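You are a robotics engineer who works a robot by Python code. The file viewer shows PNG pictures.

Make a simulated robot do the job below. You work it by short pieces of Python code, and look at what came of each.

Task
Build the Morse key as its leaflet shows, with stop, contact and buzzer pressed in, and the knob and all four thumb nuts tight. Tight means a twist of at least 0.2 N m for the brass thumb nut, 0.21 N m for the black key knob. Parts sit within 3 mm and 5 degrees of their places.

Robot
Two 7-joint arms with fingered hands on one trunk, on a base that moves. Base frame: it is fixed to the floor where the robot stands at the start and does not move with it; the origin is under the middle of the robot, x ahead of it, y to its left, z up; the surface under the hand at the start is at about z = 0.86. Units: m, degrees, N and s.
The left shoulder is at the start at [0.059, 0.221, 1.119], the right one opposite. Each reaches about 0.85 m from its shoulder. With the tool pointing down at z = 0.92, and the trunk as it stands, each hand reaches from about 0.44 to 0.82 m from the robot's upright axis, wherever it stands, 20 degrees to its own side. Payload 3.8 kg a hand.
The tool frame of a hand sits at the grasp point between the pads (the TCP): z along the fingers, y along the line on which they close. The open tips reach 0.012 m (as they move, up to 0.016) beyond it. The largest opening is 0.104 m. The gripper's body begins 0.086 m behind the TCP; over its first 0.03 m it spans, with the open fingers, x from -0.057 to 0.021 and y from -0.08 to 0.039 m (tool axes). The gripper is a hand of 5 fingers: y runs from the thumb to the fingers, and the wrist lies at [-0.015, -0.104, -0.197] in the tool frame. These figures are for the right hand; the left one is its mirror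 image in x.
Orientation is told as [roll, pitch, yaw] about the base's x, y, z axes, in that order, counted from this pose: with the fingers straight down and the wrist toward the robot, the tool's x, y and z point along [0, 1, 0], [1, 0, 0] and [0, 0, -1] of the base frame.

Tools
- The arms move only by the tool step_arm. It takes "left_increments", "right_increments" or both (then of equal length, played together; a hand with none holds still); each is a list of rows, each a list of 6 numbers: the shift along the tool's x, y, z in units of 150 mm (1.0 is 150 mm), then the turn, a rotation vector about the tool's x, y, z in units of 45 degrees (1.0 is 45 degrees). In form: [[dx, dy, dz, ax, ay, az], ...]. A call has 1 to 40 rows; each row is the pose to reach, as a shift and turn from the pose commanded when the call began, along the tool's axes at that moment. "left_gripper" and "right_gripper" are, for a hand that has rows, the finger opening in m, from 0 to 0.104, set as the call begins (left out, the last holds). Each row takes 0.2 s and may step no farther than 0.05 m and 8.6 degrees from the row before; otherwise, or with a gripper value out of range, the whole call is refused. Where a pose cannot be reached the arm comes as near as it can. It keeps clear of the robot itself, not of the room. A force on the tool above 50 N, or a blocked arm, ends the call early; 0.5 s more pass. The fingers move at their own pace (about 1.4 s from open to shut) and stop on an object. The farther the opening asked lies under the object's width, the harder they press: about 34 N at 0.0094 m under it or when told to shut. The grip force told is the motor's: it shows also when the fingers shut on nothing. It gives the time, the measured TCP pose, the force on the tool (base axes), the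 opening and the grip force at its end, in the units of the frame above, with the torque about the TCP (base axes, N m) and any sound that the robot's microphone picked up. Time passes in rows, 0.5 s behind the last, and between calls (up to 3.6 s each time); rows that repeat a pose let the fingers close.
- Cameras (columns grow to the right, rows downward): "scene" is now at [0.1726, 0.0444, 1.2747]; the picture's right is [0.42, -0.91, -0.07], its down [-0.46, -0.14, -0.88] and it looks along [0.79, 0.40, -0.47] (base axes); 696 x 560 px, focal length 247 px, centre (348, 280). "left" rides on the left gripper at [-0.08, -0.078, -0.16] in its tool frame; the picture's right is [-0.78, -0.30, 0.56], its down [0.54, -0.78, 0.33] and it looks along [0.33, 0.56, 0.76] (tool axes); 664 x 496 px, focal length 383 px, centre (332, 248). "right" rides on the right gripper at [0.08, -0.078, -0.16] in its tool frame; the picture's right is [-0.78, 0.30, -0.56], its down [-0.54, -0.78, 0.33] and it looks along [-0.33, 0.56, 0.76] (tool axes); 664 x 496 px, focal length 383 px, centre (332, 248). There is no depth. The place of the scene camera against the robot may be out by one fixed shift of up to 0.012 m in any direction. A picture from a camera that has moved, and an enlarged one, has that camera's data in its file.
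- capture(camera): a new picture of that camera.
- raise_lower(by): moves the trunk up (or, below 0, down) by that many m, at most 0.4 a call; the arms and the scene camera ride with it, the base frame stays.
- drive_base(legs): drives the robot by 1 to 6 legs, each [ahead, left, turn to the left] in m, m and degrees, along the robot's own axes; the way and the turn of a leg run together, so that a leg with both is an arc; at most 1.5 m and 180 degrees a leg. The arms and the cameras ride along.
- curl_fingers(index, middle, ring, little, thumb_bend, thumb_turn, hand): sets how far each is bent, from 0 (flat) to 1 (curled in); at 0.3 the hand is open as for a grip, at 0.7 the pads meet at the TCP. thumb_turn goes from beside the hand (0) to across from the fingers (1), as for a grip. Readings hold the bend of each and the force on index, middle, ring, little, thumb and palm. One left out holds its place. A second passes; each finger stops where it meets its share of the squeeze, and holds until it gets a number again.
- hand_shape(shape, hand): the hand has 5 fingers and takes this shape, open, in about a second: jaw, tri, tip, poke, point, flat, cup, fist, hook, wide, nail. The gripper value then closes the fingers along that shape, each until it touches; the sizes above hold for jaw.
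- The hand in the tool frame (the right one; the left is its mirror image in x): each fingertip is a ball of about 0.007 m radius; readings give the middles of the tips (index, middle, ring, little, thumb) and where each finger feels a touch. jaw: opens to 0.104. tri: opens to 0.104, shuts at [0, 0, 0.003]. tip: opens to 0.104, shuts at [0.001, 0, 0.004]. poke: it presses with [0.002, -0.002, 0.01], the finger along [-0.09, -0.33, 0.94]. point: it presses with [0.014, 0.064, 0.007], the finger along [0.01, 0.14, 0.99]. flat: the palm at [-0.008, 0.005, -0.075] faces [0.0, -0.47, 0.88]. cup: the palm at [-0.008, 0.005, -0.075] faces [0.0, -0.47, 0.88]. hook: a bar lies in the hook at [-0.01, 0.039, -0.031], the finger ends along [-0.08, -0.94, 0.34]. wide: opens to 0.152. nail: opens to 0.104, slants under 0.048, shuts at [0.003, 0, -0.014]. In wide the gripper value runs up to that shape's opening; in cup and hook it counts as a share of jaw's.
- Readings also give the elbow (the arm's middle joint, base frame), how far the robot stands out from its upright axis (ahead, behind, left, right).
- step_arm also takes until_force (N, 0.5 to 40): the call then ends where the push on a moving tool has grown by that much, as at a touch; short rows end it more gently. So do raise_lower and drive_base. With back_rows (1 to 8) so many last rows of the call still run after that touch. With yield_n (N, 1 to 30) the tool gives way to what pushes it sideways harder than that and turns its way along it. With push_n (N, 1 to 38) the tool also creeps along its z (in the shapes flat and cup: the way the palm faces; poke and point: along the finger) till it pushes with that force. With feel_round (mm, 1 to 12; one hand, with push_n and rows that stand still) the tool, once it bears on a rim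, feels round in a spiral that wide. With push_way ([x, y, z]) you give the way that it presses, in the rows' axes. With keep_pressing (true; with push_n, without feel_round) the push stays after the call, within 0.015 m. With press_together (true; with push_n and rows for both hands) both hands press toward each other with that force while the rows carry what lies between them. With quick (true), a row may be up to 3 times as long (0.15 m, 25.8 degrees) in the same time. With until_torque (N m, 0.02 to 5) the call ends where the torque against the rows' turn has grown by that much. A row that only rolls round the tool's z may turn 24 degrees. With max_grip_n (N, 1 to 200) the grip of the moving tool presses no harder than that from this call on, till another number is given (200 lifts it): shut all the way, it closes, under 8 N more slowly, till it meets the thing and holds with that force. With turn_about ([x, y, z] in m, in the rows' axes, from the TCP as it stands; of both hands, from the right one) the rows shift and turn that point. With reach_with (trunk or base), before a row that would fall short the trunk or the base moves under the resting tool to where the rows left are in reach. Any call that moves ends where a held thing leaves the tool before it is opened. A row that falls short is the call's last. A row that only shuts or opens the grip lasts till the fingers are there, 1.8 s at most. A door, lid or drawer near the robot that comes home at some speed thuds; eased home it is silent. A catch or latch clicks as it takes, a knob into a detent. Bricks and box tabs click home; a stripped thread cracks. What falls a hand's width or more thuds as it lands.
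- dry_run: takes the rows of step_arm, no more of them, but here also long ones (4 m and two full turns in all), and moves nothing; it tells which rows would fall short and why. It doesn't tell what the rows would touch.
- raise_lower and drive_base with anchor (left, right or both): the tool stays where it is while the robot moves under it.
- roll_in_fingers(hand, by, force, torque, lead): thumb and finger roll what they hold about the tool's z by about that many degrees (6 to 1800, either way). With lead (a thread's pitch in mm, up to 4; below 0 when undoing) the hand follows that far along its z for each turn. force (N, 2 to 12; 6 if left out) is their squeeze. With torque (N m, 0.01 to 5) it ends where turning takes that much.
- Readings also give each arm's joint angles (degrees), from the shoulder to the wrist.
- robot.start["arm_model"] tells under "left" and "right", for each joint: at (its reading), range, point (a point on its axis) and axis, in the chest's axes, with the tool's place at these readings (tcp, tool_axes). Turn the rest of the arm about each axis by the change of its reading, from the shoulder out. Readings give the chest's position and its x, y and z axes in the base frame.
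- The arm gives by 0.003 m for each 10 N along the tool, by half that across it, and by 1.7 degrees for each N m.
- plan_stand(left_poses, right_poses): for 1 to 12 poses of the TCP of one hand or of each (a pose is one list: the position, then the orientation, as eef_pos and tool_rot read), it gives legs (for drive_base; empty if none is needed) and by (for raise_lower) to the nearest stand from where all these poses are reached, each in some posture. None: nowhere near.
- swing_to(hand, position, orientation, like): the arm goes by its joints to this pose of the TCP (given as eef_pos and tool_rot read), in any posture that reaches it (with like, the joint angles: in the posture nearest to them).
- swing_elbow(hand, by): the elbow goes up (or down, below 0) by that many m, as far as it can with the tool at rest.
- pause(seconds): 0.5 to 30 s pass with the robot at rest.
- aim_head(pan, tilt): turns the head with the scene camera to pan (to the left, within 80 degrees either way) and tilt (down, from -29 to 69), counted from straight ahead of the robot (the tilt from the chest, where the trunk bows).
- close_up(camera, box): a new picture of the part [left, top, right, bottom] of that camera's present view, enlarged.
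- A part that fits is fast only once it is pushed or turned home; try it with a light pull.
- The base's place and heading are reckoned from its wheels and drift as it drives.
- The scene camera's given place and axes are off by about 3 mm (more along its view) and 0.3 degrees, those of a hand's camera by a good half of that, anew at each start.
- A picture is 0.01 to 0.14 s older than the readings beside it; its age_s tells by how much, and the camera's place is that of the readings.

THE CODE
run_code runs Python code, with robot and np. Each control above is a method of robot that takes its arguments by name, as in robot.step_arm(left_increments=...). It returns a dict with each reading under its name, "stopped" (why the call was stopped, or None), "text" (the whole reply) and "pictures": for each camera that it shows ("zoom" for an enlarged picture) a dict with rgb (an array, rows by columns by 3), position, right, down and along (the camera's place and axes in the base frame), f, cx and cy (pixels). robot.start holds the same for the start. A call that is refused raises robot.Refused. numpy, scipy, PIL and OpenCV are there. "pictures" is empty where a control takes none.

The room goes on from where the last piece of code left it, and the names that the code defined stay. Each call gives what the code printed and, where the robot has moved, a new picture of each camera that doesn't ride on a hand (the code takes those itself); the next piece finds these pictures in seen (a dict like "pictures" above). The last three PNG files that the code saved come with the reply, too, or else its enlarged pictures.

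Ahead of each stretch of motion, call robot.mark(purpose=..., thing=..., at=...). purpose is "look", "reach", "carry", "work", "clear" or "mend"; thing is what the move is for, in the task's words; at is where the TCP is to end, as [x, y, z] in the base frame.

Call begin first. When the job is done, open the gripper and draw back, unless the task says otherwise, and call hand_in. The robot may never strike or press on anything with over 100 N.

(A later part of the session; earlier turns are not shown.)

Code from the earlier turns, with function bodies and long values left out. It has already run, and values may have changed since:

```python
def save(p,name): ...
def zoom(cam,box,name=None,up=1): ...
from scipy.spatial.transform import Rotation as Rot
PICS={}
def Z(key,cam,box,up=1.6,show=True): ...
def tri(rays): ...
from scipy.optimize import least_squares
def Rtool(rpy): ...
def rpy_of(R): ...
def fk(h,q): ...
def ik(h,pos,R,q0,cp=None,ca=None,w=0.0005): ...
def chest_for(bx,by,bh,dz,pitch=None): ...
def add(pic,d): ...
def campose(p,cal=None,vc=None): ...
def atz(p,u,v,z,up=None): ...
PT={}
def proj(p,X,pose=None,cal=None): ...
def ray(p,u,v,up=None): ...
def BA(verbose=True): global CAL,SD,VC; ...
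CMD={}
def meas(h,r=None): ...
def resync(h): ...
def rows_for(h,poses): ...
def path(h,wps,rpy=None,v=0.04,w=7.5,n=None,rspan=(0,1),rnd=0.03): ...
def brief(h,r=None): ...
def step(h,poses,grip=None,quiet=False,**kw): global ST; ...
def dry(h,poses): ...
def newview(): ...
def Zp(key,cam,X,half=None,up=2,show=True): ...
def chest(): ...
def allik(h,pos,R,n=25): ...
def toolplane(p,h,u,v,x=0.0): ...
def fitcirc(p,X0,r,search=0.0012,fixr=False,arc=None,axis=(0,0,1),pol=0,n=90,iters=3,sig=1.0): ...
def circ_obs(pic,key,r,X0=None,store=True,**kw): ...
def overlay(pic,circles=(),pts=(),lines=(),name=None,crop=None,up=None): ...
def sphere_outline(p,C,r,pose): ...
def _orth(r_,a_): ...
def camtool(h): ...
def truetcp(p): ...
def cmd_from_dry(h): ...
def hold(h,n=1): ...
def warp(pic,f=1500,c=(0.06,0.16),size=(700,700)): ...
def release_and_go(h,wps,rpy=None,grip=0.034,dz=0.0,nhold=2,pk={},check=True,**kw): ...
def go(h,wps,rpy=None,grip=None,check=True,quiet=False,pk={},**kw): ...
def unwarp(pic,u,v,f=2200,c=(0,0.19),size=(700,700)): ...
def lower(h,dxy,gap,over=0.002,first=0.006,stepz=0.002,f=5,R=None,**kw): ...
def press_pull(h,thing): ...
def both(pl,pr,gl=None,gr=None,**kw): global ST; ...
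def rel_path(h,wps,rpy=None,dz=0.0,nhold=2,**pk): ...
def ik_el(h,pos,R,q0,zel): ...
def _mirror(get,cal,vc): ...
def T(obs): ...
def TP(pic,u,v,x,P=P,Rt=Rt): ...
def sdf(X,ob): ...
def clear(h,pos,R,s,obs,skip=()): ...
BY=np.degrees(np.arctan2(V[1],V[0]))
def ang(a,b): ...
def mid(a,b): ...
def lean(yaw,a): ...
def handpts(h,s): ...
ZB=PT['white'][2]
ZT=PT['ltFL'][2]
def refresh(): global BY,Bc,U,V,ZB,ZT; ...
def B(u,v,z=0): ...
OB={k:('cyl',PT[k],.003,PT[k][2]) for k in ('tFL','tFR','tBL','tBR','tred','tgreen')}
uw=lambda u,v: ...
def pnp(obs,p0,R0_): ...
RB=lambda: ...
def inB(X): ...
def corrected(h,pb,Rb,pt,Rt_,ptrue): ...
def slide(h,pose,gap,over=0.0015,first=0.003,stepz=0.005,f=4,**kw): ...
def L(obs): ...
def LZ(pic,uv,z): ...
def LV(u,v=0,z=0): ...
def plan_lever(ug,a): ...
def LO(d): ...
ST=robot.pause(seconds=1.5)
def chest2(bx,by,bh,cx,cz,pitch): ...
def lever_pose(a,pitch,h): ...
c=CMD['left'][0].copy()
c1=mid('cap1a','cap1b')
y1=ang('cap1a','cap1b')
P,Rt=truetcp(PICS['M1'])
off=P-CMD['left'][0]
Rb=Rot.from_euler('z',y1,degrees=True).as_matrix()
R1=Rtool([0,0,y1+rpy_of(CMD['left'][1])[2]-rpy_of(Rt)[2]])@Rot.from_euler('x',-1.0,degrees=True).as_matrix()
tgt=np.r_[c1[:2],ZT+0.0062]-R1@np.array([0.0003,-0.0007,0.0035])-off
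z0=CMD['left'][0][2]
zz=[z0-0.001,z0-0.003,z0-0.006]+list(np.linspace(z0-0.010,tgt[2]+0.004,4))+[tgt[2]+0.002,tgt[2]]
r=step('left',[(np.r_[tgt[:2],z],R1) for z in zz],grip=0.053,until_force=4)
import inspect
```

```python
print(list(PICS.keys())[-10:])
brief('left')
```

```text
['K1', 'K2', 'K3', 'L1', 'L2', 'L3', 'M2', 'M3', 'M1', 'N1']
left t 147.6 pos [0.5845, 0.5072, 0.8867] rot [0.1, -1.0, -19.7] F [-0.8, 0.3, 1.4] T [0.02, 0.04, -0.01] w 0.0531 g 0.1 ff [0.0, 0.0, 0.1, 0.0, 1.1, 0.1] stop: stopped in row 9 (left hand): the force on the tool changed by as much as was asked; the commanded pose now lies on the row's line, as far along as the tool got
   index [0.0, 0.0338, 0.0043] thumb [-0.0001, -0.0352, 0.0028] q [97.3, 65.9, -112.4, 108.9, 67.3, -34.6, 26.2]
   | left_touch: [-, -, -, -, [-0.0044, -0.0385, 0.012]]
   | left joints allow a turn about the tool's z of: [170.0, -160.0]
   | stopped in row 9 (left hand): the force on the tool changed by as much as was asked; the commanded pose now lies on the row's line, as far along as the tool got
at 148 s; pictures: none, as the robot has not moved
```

```python
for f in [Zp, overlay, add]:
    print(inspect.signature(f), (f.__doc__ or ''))
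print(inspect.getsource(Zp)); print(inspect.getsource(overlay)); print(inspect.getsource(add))
capc=(PT['cap1a']+PT['cap1b'])/2
p=Zp('N2','left',capc,0.05,True)
```

```text
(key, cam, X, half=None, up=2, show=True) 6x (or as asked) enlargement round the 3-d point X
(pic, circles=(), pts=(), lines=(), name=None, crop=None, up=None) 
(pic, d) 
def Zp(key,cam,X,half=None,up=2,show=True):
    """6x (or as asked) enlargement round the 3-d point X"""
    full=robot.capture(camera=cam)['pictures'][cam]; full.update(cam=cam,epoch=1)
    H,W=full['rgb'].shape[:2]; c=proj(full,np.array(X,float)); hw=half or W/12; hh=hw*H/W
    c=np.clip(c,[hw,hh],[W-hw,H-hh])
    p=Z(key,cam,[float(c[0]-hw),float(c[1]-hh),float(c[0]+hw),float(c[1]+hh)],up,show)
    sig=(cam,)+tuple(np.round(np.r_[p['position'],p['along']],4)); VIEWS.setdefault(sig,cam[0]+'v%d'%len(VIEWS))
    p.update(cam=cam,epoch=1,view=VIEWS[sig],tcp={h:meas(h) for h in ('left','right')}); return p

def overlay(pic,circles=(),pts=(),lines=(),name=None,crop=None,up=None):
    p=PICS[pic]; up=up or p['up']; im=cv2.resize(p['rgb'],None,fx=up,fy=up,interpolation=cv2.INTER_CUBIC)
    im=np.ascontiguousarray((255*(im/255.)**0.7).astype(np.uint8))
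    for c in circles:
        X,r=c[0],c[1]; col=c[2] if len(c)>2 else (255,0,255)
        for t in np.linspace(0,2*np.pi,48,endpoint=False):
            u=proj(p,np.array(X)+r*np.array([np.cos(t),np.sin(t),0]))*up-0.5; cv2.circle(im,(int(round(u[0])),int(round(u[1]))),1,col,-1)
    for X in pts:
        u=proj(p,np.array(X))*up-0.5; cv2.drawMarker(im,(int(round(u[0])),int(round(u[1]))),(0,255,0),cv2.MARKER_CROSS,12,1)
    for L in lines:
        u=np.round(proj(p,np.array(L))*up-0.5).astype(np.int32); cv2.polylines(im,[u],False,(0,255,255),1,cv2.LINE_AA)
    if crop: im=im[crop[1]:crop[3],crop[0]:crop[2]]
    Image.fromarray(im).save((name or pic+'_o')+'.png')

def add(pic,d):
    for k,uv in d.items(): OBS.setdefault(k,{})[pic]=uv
at 148 s; pictures: N2.png
```

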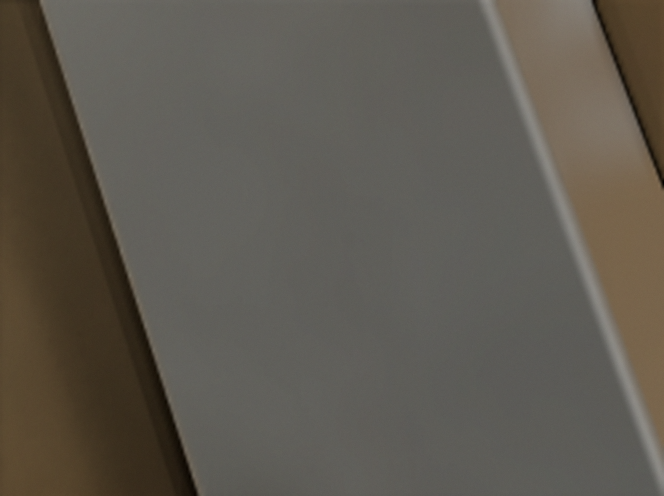

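```python
p=Zp('N2','left',capc,110)
```

```text
at 148 s; pictures: N2.png
```

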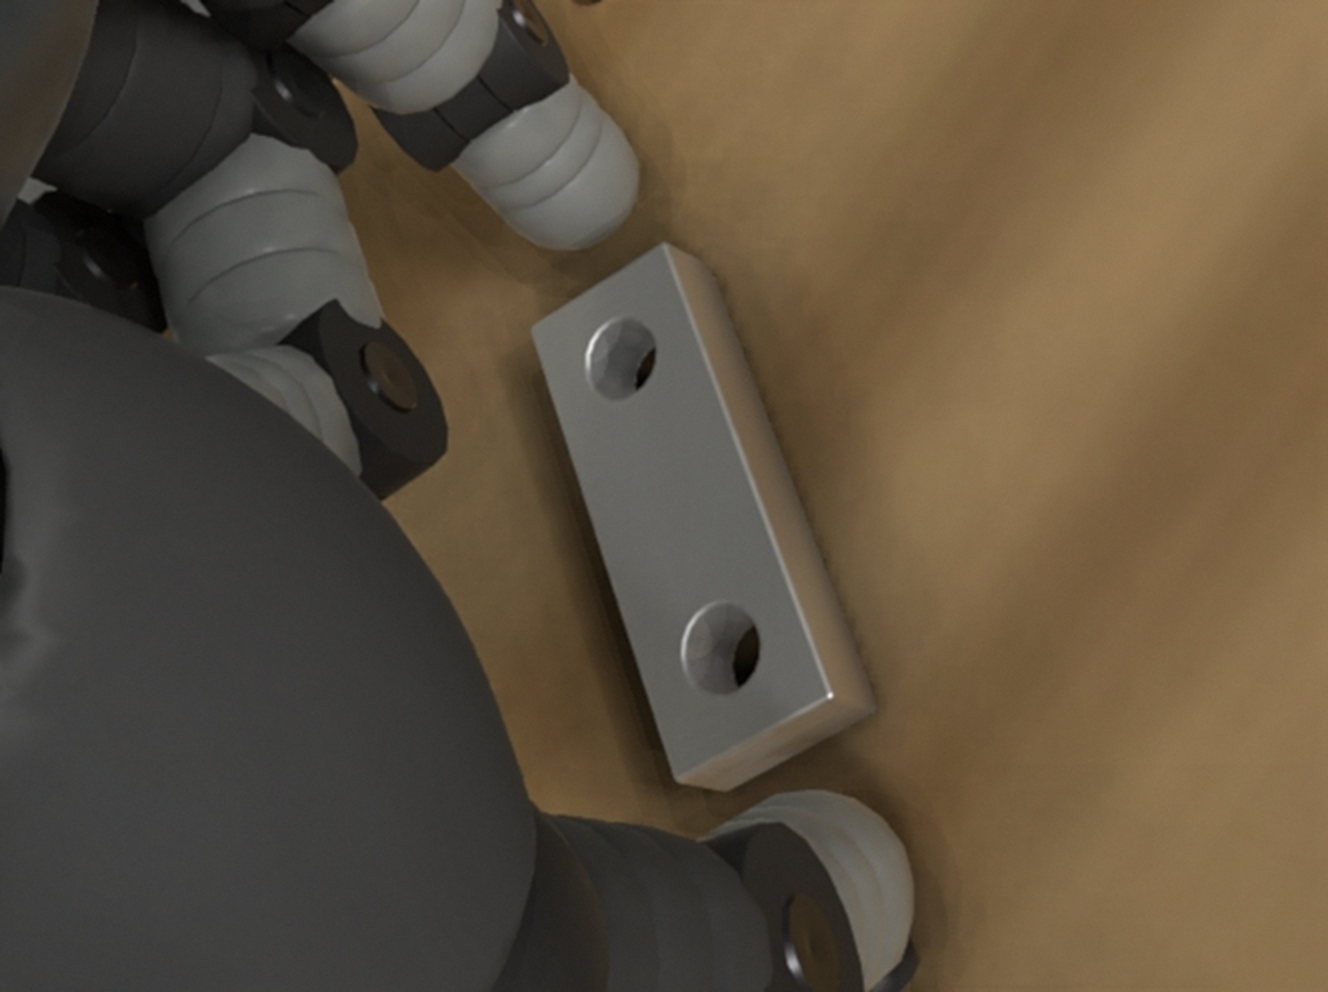

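```python
h='left'; c,R=CMD[h]
robot.mark(purpose="reach",thing="steel cap",at=[float(x) for x in c-[0,0,0.001]])
r=step(h,[(c-[0,0,0.001],R)])
r=step(h,hold(h),grip=0.03,max_grip_n=10)
p=Zp('N3','left',capc,110)
```

```text
left t 148.0 pos [0.5848, 0.5078, 0.8865] rot [0.0, -1.0, -19.7] F [-1.3, -0.9, 3.0] T [0.0, 0.1, 0.01] w 0.053 g 0.0 ff [0.0, 0.1, 0.0, 0.0, 2.7, 0.0] stop: None
   index [0.0, 0.0338, 0.0043] thumb [-0.0001, -0.0352, 0.0028] q [97.2, 66.0, -112.4, 108.8, 67.4, -34.5, 26.0]
   | left_touch: [-, -, -, -, [-0.0031, -0.039, 0.0111]]
   | left joints allow a turn about the tool's z of: [10.0, -160.0]
left t 149.1 pos [0.5847, 0.508, 0.8864] rot [0.1, -1.0, -19.7] F [-0.5, -0.4, 2.6] T [0.01, 0.08, -0.02] w 0.04 g 9.8 ff [8.4, 0.1, 0.0, 0.0, 10.2, 0.0] stop: None
   index [-0.0013, 0.0258, 0.0039] thumb [0.0007, -0.0274, 0.0031] q [97.2, 66.1, -112.4, 108.8, 67.4, -34.4, 26.0]
   | left_mean force: [-0.71, 0.36, 2.96]
   | left_touch: [[-0.0013, 0.0209, 0.0048], -, -, -, [-0.0006, -0.0242, 0.0048]]
   | right_mean force: [-0.16, 0.04, 0.06]
   | left joints allow a turn about the tool's z of: [10.0, -160.0]
at 149 s; pictures: scene, N3.png
```

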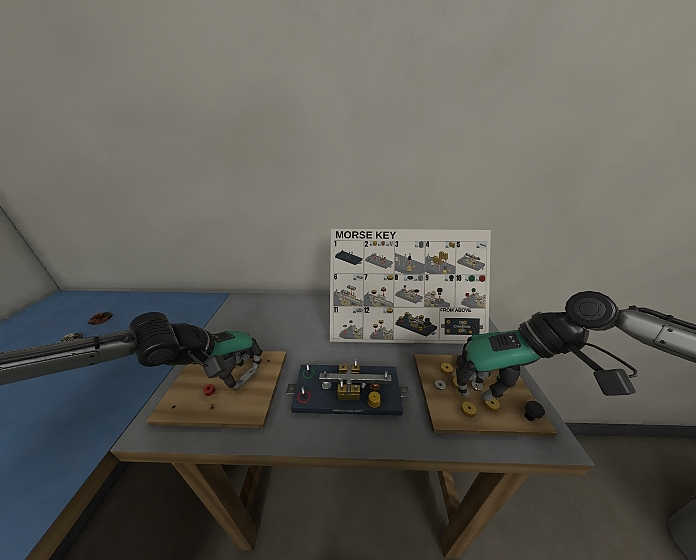

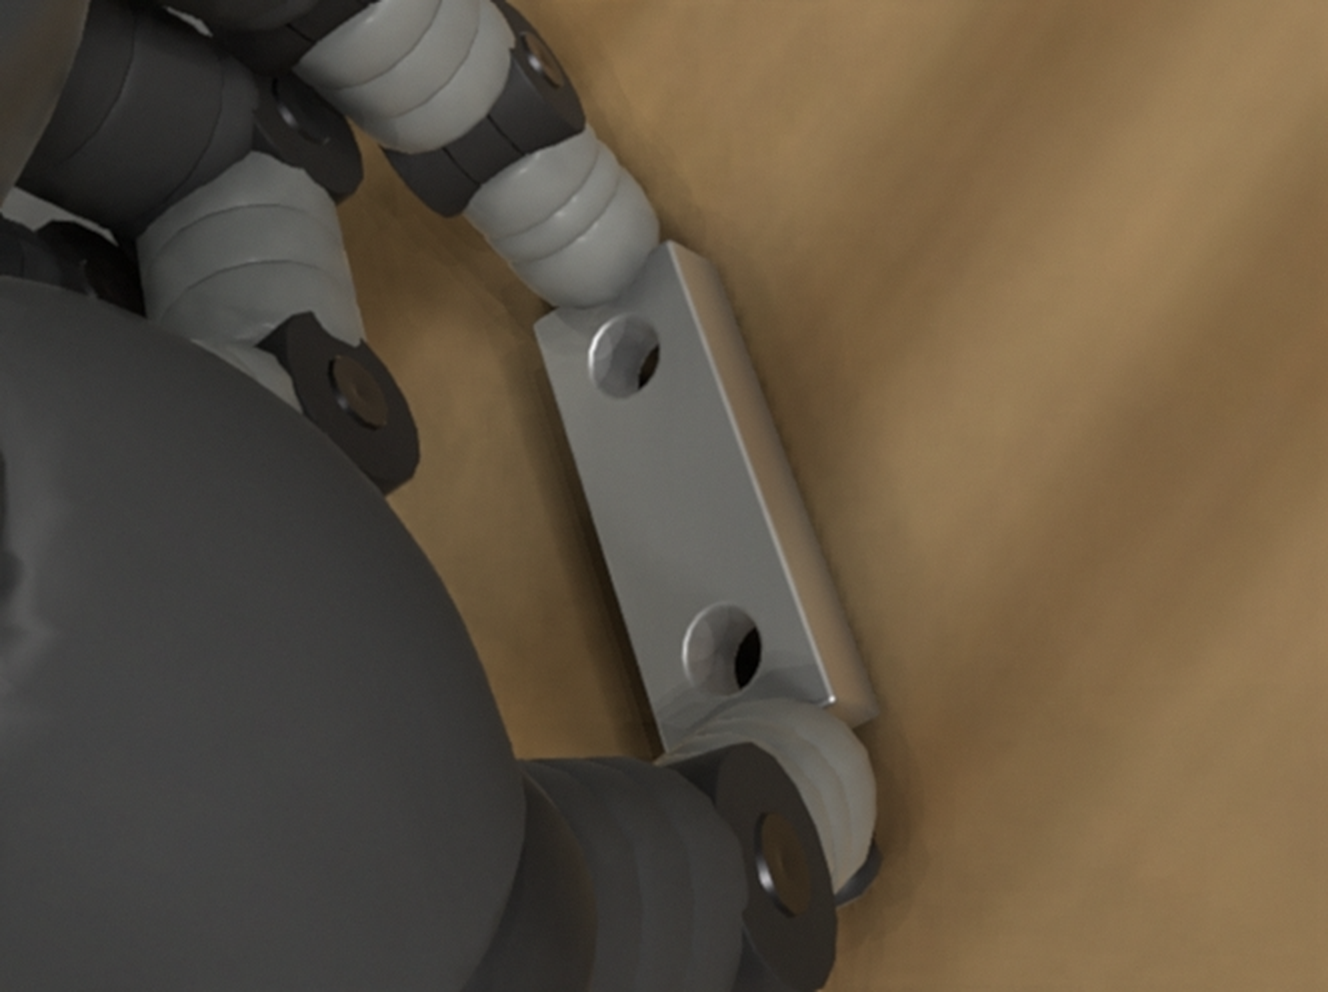

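```python
h='left'; c,R=CMD[h]
P_,Rt_=truetcp(PICS['N3']); print('true tcp',P_, 'off',P_-c)
print('cap in tool',Rt_.T@(capc-P_), 'cap angle',ang(PT['cap1a'],PT['cap1b']) if True else None)
tgt=B(0,26,0); hov=np.r_[tgt[:2],0.947]
print(clear(h,np.r_[tgt[:2],0.918],Rtool([0,-1,BY-90]),ST if False else 0.04,OB,skip=()) if True else '')
```

```text
true tcp [0.5857 0.507  0.8874] off [ 0.0011 -0.0001  0.0022]
Traceback (most recent call last):
  File "code98", line 3, in <module>
    print('cap in tool',Rt_.T@(capc-P_), 'cap angle',ang(PT['cap1a'],PT['cap1b']) if True else None)
                                                     ~~~^^^^^^^^^^^^^^^^^^^^^^^^^
  File "code57", line 33, in ang
    def ang(a,b): d=PT[b]-PT[a]; return np.degrees(np.arctan2(d[1],d[0]))
                    ~~^^^
TypeError: unhashable type: 'numpy.ndarray'
at 149 s; pictures: none, as the robot has not moved
```

```python
print(OB.keys()); print(OB[list(OB)[0]], OB[list(OB)[-1]])
print('cap in tool',Rt_.T@(capc-P_), 'cap angle',ang('cap1a','cap1b'))
```

```text
dict_keys(['tFL', 'tFR', 'tBL', 'tBR', 'tred', 'tgreen', 'spring', 'contact', 'cpin', 'buzz', 'stop', 'blkB', 'blkF'])
('cyl', array([0.5686, 0.2911, 0.9283]), 0.003, np.float64(0.9282958086040389)) ('box', array([0.5705, 0.277 , 0.8772]), np.float64(-82.96963543916546), 0.022, 0.008, np.float64(0.9052235357115509))
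cap in tool [ 0.0001 -0.0013  0.0048] cap angle -19.720872289783472
at 149 s; pictures: none, as the robot has not moved
```

```python
OB['lever']=('box',B(12.75,0,0),BY-90,0.0745,0.0065,ZB+0.029)
OB['lP']=('cyl',PT['lP'],0.003,PT['lP'][2]); OB['lT']=('cyl',PT['lT'],0.003,PT['lT'][2])
h='left'; c,R=CMD[h]
tgt=B(0,26,0); Rh=Rtool([0,-1,BY-90])
for v in (26,-26):
    for s in (0.0265,0.032):
        print(v,s,clear(h,np.r_[B(0,v,0)[:2],0.9175],Rh,s,OB,skip=('blkB','blkF')))
hov=np.r_[tgt[:2]-(Rh@[0.0001,-0.0013,0.0048])[:2]-[0.001,0],0.946]
robot.mark(purpose="carry",thing="steel cap",at=[float(x) for x in hov-[0,0,0.029]])
pp=[(c+[0,0,0.003],R),(c+[0,0,0.009],R)]
sv=CMD[h]; CMD[h]=pp[-1]
pp+=path(h,[c+[0,0,0.075],hov+[0,0.02,0.02],hov],[0,-1,BY-90],v=0.035,rspan=(0.12,0.92)); CMD[h]=sv
t=robot.dry_run(left_increments=rows_for(h,pp))['text']; print(t[:200],len(pp))
if t.startswith('every row'):
    r=step(h,pp)
    X=B(0,26,45)
    p=Zp('O1','left',X,130); p=Zp('O2','scene',X,None); p=Zp('O3','right',X,None)
```

```text
26 0.0265 (np.float64(1.5), 'tBL')
26 0.032 (np.float64(7.0), 'tBL')
-26 0.0265 (np.float64(1.3), 'tFL')
-26 0.032 (np.float64(6.8), 'tFL')
every row is in reach
left fingertips at the last pose, as now bent (base frame): [[0.623, 0.257, 0.942], [0.629, 0.287, 0.999], [0.645, 0.293, 1.007], [0.655, 0.295, 1.012], [0.617, 0.31, 0.942]] 18
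left t 153.2 pos [0.6216, 0.2817, 0.945] rot [-0.2, -1.1, -82.8] F [0.2, -0.7, -0.3] T [-0.03, 0.05, 0.0] w 0.0335 g 9.4 ff [8.8, 0.0, 0.0, 0.0, 8.1, 0.0] stop: None
   index [-0.0004, 0.0224, 0.0045] thumb [0.0004, -0.0239, 0.0025] q [91.8, 28.9, -95.3, 80.1, 117.2, -55.4, -50.6]
   | left_touch: [[0.004, 0.0239, 0.011], -, -, -, [0.0001, -0.0182, 0.0045]]
   | left joints allow a turn about the tool's z of: [70.0, -220.0]
at 153 s; pictures: scene, O1.png, O2.png, O3.png
```

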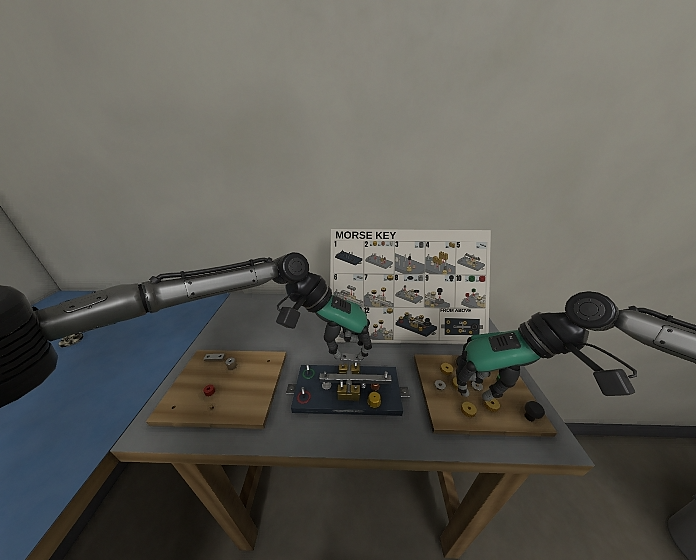

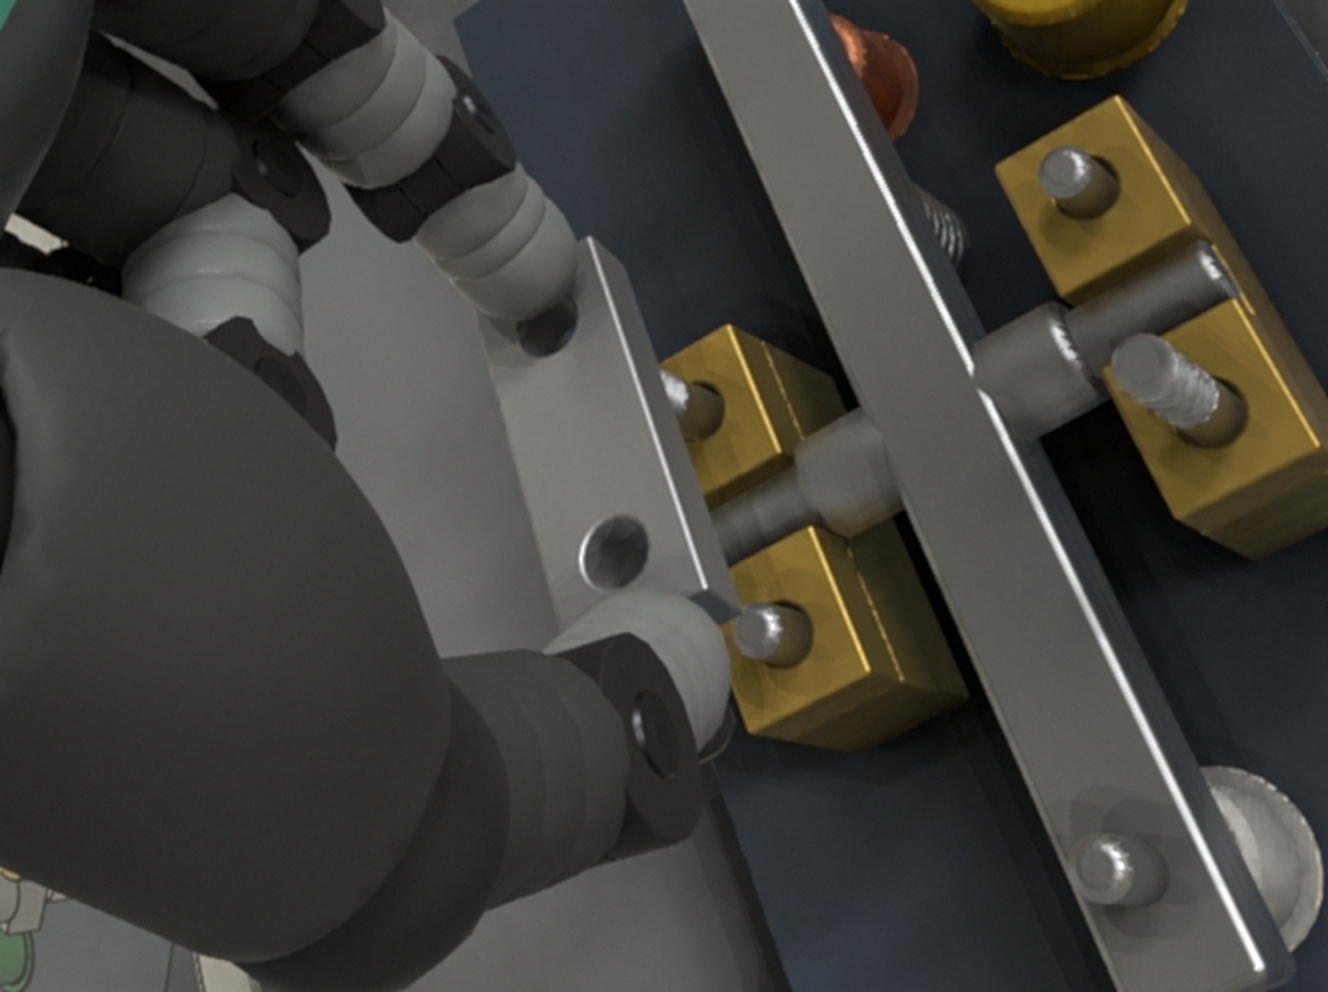

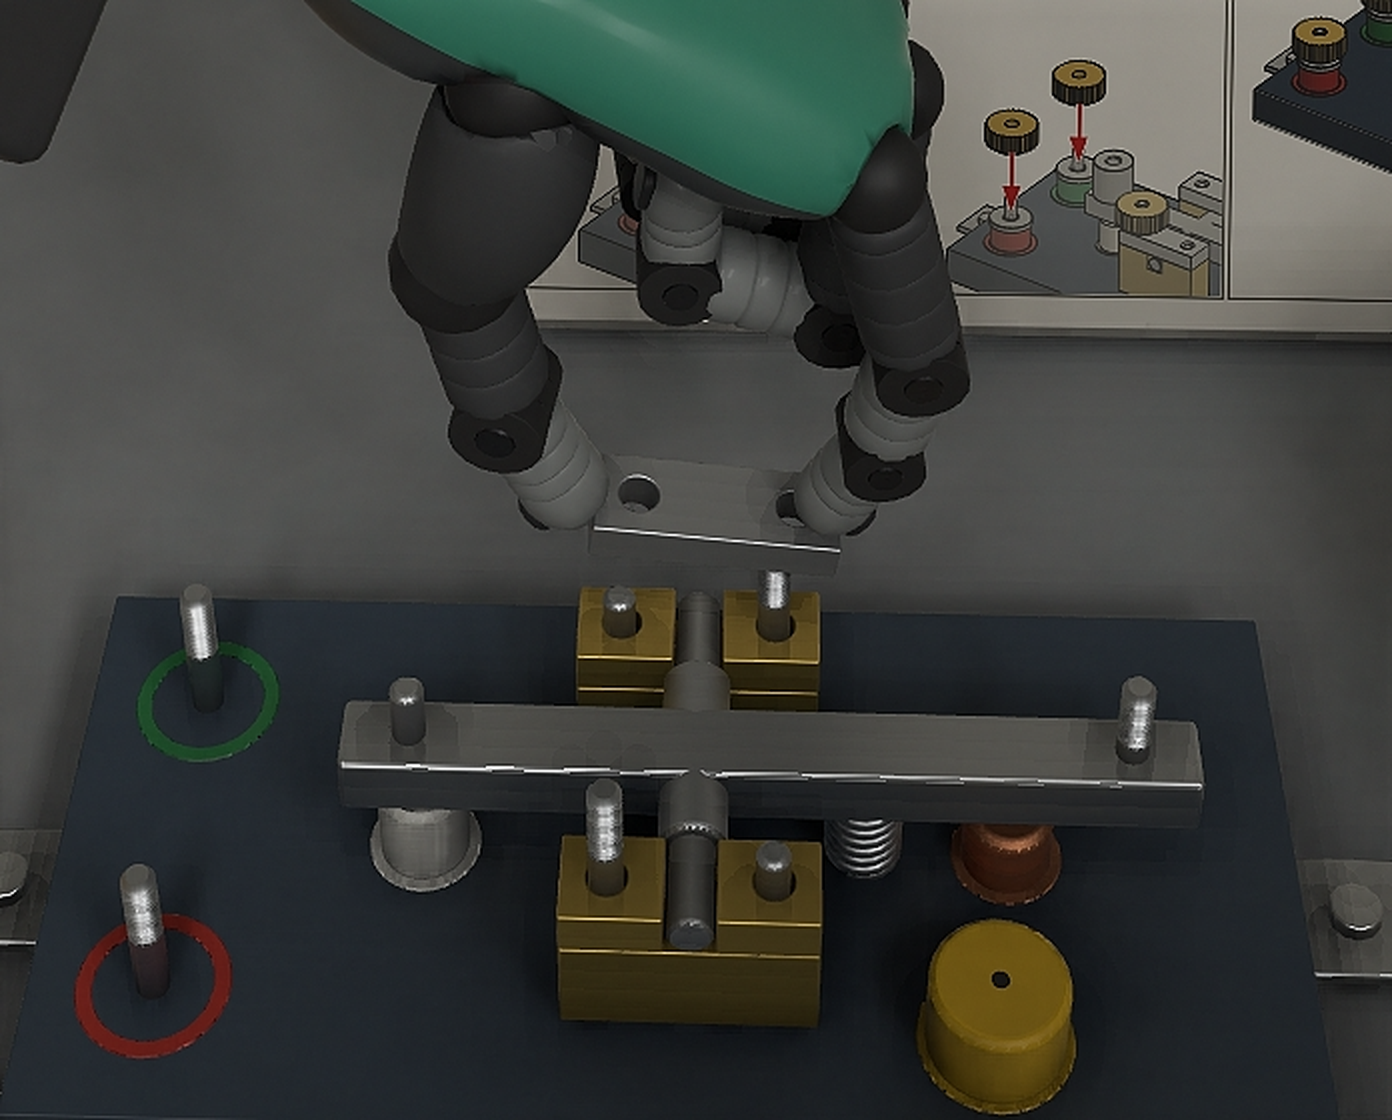

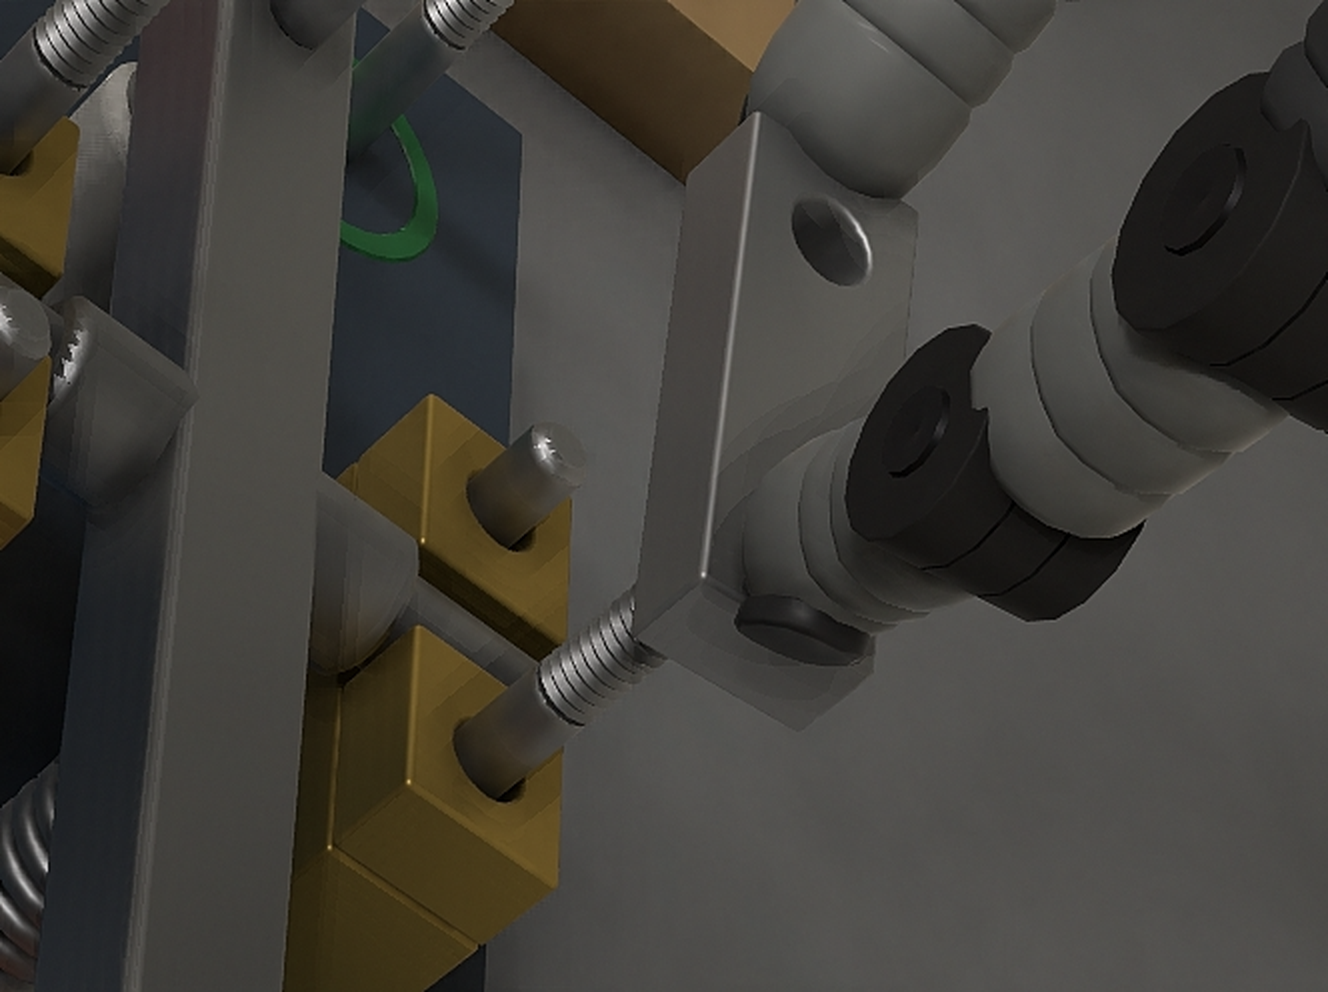

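```python
add('O1',dict(tFL=(1142,362),tFR=(1066,170),tBL=(757,630)))
add('O2',dict(tFL=(603,791),tFR=(773,855),tBL=(620,599),tred=(138,876),tgreen=(196,596),buzz2=(1000,979),red=(153,986),green=(208,702)))
add('O3',dict(tBL=(556,452)))
BA(True); refresh()
T=8.2
obs={'O1':[((22,-8,0),(590,238)),((-22,-8,0),(708,590)),((22,-8,-T),(624,266)),((-22,-8,-T),(741,609)),((-14,0,0),(614,552)),((14,0,0),(546,325))],
     'O2':[((-22,-8,0),(594,527)),((22,-8,0),(840,550)),((-22,-8,-T),(590,554)),((22,-8,-T),(837,574)),((-14,0,0),(638,493))],
     'O3':[((-22,-8,0),(758,114)),((22,-8,0),(704,576)),((-22,-8,-T),(686,177)),((22,-8,-T),(636,636)),((-14,0,0),(832,241)),((-22,8,0),(917,205)),((22,8,-T),(800,730))]}
pb,Rb=pnp(obs,B(0,26,62),RB())
print('cap',inB(pb),'rot in board',np.degrees(Rot.from_matrix(RB().T@Rb).as_rotvec()))
P_,Rt_=truetcp(PICS['O1']); print('tcp',inB(P_),'off',P_-CMD['left'][0],'cap in tool',Rt_.T@(pb-P_))
```

```text
chi2 378.0 n 1264 par 540
scene [0.5 0.1 3.4] [-0.03  0.17  0.05] sd [1.7 2.6 2.2] intr [0.0007 0.0017] [0.002  0.0015]
left [-0.1 -0.7 -0.3] [ 0.1  -0.11  0.18] sd [0.8 0.5 1. ] intr [-0.0006 -0.0024] [0.0025 0.0019]
right [-1.8 -0.   1.4] [ 0.14 -0.03  0.04] sd [0.7 0.5 1.1] intr [-0.002  -0.0003] [0.0022 0.0018]
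shift [ 4.4 -2.3 -3. ] ep0 [ 0.0025  0.0036 -0.0015]
big: [('f3', 'leafBL', 0.53), ('l_lt', 'stop', 0.59), ('l_lt', 'ltBR', 0.64), ('m3', 'cBL', 0.8), ('s_board', 'tBR', 0.53)]
res mm [0.94 0.14 0.47 0.91 0.34 0.54 0.29 0.42 0.56 0.62 0.27 0.83 0.24 0.42 0.86 0.27 0.45 0.54]
cap [ 3.75 25.86 61.25] rot in board [6.8443 7.8561 1.3583]
tcp [ 2.35 26.3  66.75] off [ 0.0015 -0.0011 -0.001 ] cap in tool [-0.0004  0.0013  0.0055]
at 153 s; pictures: none, as the robot has not moved
```

```python
def pnp_dims(obs,p0,R0_,d0=(22,8,8.2,14),free=True):
    def M_(m,d): 
        m=np.array(m,float); out=m.copy()
        out[:,0]=np.where(np.abs(m[:,0])==22,np.sign(m[:,0])*d[0],np.where(np.abs(m[:,0])==14,np.sign(m[:,0])*d[3],m[:,0])); out[:,1]=np.where(np.abs(m[:,1])==8,np.sign(m[:,1])*d[1],m[:,1]); out[:,2]=np.where(m[:,2]<-1,-d[2],m[:,2]); return out/1000
    def f(x):
        R=Rot.from_rotvec(x[3:6]).as_matrix()@R0_; out=[]
        for k,L in obs.items():
            p=PICS[k]; M=M_([m for m,_ in L],x[6:] if free else d0); uv=np.array([u for _,u in L])/p['up']; W_=x[:3]+M@R.T; o,Rc_=campose(p); dist=(W_-o)@Rc_[:,2]
            out.append(((proj(p,W_,(o,Rc_))-uv)*(dist/p['f'])[:,None]*1000).ravel())
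        return np.r_[np.concatenate(out),(x[6:]-d0)*0.05]
    s=least_squares(f,np.r_[p0,0,0,0,d0],x_scale=[.001]*3+[.02]*3+[1]*4,loss='soft_l1',f_scale=0.3)
    print('res mm',np.round(np.linalg.norm(s.fun[:-4].reshape(-1,2),axis=1),2),'dims',s.x[6:])
    return s.x[:3],Rot.from_rotvec(s.x[3:6]).as_matrix()@R0_,s.x[6:]
pb,Rb,dims=pnp_dims(obs,pb,Rb)
print('cap',inB(pb),'rot in board',np.degrees(Rot.from_matrix(RB().T@Rb).as_rotvec()))
def boxlines(pb,Rb,d):
    a,b,t=d[:3]; top=[(a,b,0),(-a,b,0),(-a,-b,0),(a,-b,0),(a,b,0)]; L=[top,[(x,y,-t) for x,y,_ in top]]+[[(x,y,0),(x,y,-t)] for x,y,_ in top[:4]]
    for s in (-1,1): L.append([(s*d[3]+3.5*np.cos(t_),3.5*np.sin(t_),0) for t_ in np.linspace(0,6.284,24)])
    return [pb+np.array(l)/1000@Rb.T for l in L]
overlay('O1',lines=boxlines(pb,Rb,dims),pts=[PT[k] for k in ('tFL','tFR','tBL','tBR')],crop=(350,100,1300,750))
overlay('O3',lines=boxlines(pb,Rb,dims),pts=[PT[k] for k in ('tFL','tFR','tBL','tBR')],crop=(400,50,1100,850))
overlay('O2',lines=boxlines(pb,Rb,dims),pts=[PT[k] for k in ('tFL','tFR','tBL','tBR')],crop=(450,400,950,950))
```

```text
res mm [0.49 0.31 0.61 0.46 0.13 0.27 0.13 0.06 0.27 0.76 0.22 0.51 0.31 0.08 0.41 0.42 0.29 0.09] dims [21.6393  7.7235  7.5224 13.9554]
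cap [ 3.73 25.76 60.95] rot in board [6.8436 8.1156 1.5046]
at 153 s; pictures: O1_o.png, O3_o.png, O2_o.png
```

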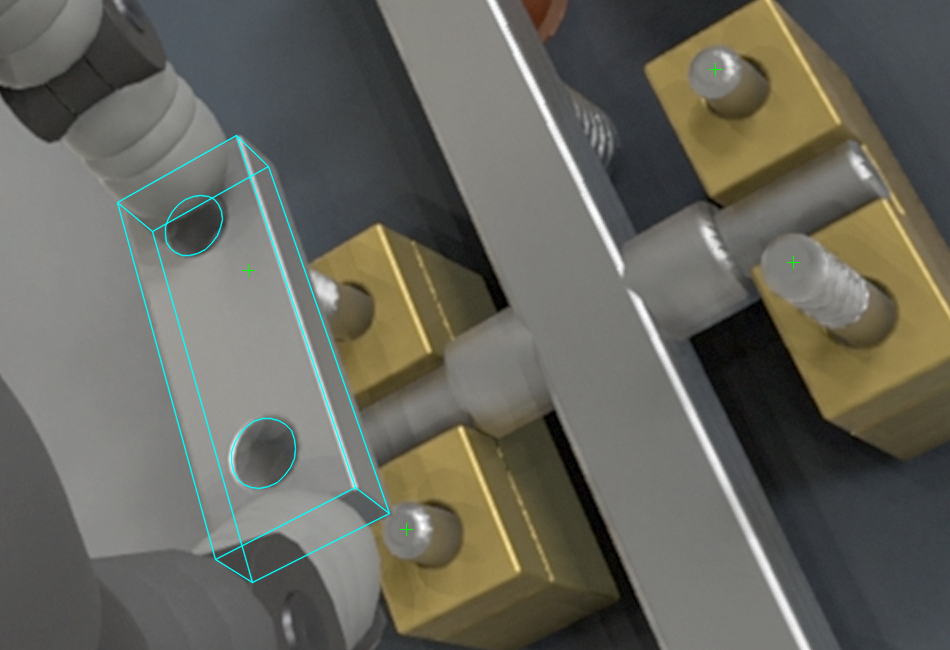

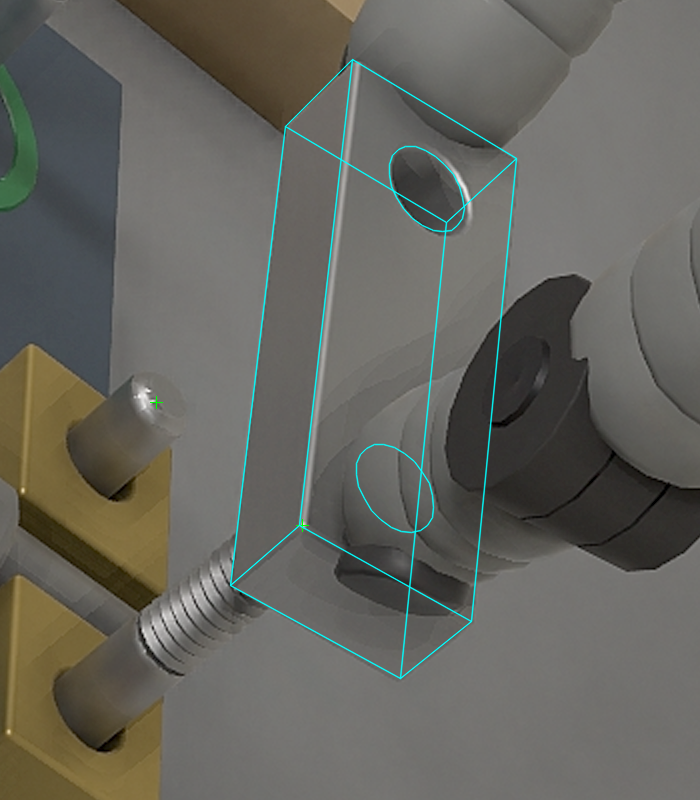

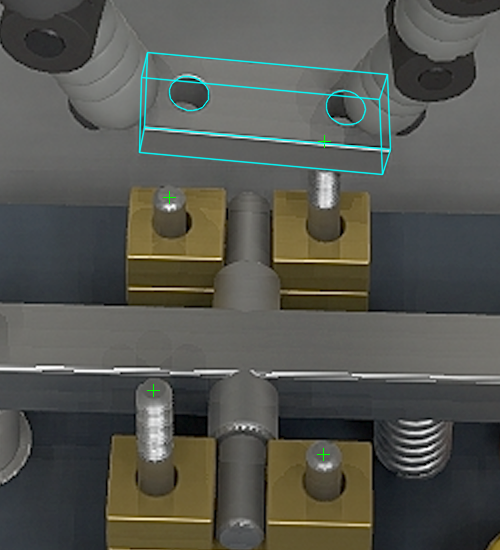

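```python
h='left'
pc,Rc=corrected(h,pb,Rb,B(0,-26,62.5),RB(),P_)
print(pc,rpy_of(Rc),inB(pc))
print(clear(h,pc+(P_-CMD[h][0])-[0,0,0.0263],Rc,0.0235,OB,skip=('blkB','blkF')),clear(h,pc+(P_-CMD[h][0])-[0,0,0.0263],Rc,0.031,OB,skip=('blkB','blkF')))
c=CMD[h][0]
robot.mark(purpose="carry",thing="steel cap",at=[float(x) for x in pc-[0,0,0.026]])
r=go(h,[c+[0,0,0.008],pc+[0,0,0.006],pc],rpy_of(Rc),pk=dict(n=7,rnd=0.01))
X=B(0,-26,48)
p=Zp('O4','left',X,130); p=Zp('O5','scene',X,None); p=Zp('O6','right',X,None)
```

```text
[0.5697 0.2802 0.9472] [ -6.8009  -9.1782 -83.8802] [ -3.44 -26.11  68.98]
(np.float64(-0.1), 'tFL') (np.float64(7.2), 'tFL')
left t 155.1 pos [0.5688, 0.2811, 0.9486] rot [-6.6, -9.1, -83.8] F [1.1, 0.0, -0.3] T [0.03, 0.0, 0.02] w 0.0339 g 10.6 ff [8.2, 0.1, 0.1, 0.1, 7.8, 0.1] stop: None
   index [-0.0004, 0.0224, 0.0045] thumb [0.0007, -0.024, 0.0031] q [87.2, 36.7, -92.1, 89.0, 124.2, -55.0, -53.4]
   | left_touch: [[0.0043, 0.0242, 0.0113], -, -, -, [0.0007, -0.0185, 0.0041]]
   | left joints allow a turn about the tool's z of: [120.0, -40.0]
at 155 s; pictures: scene, O4.png, O5.png, O6.png
```

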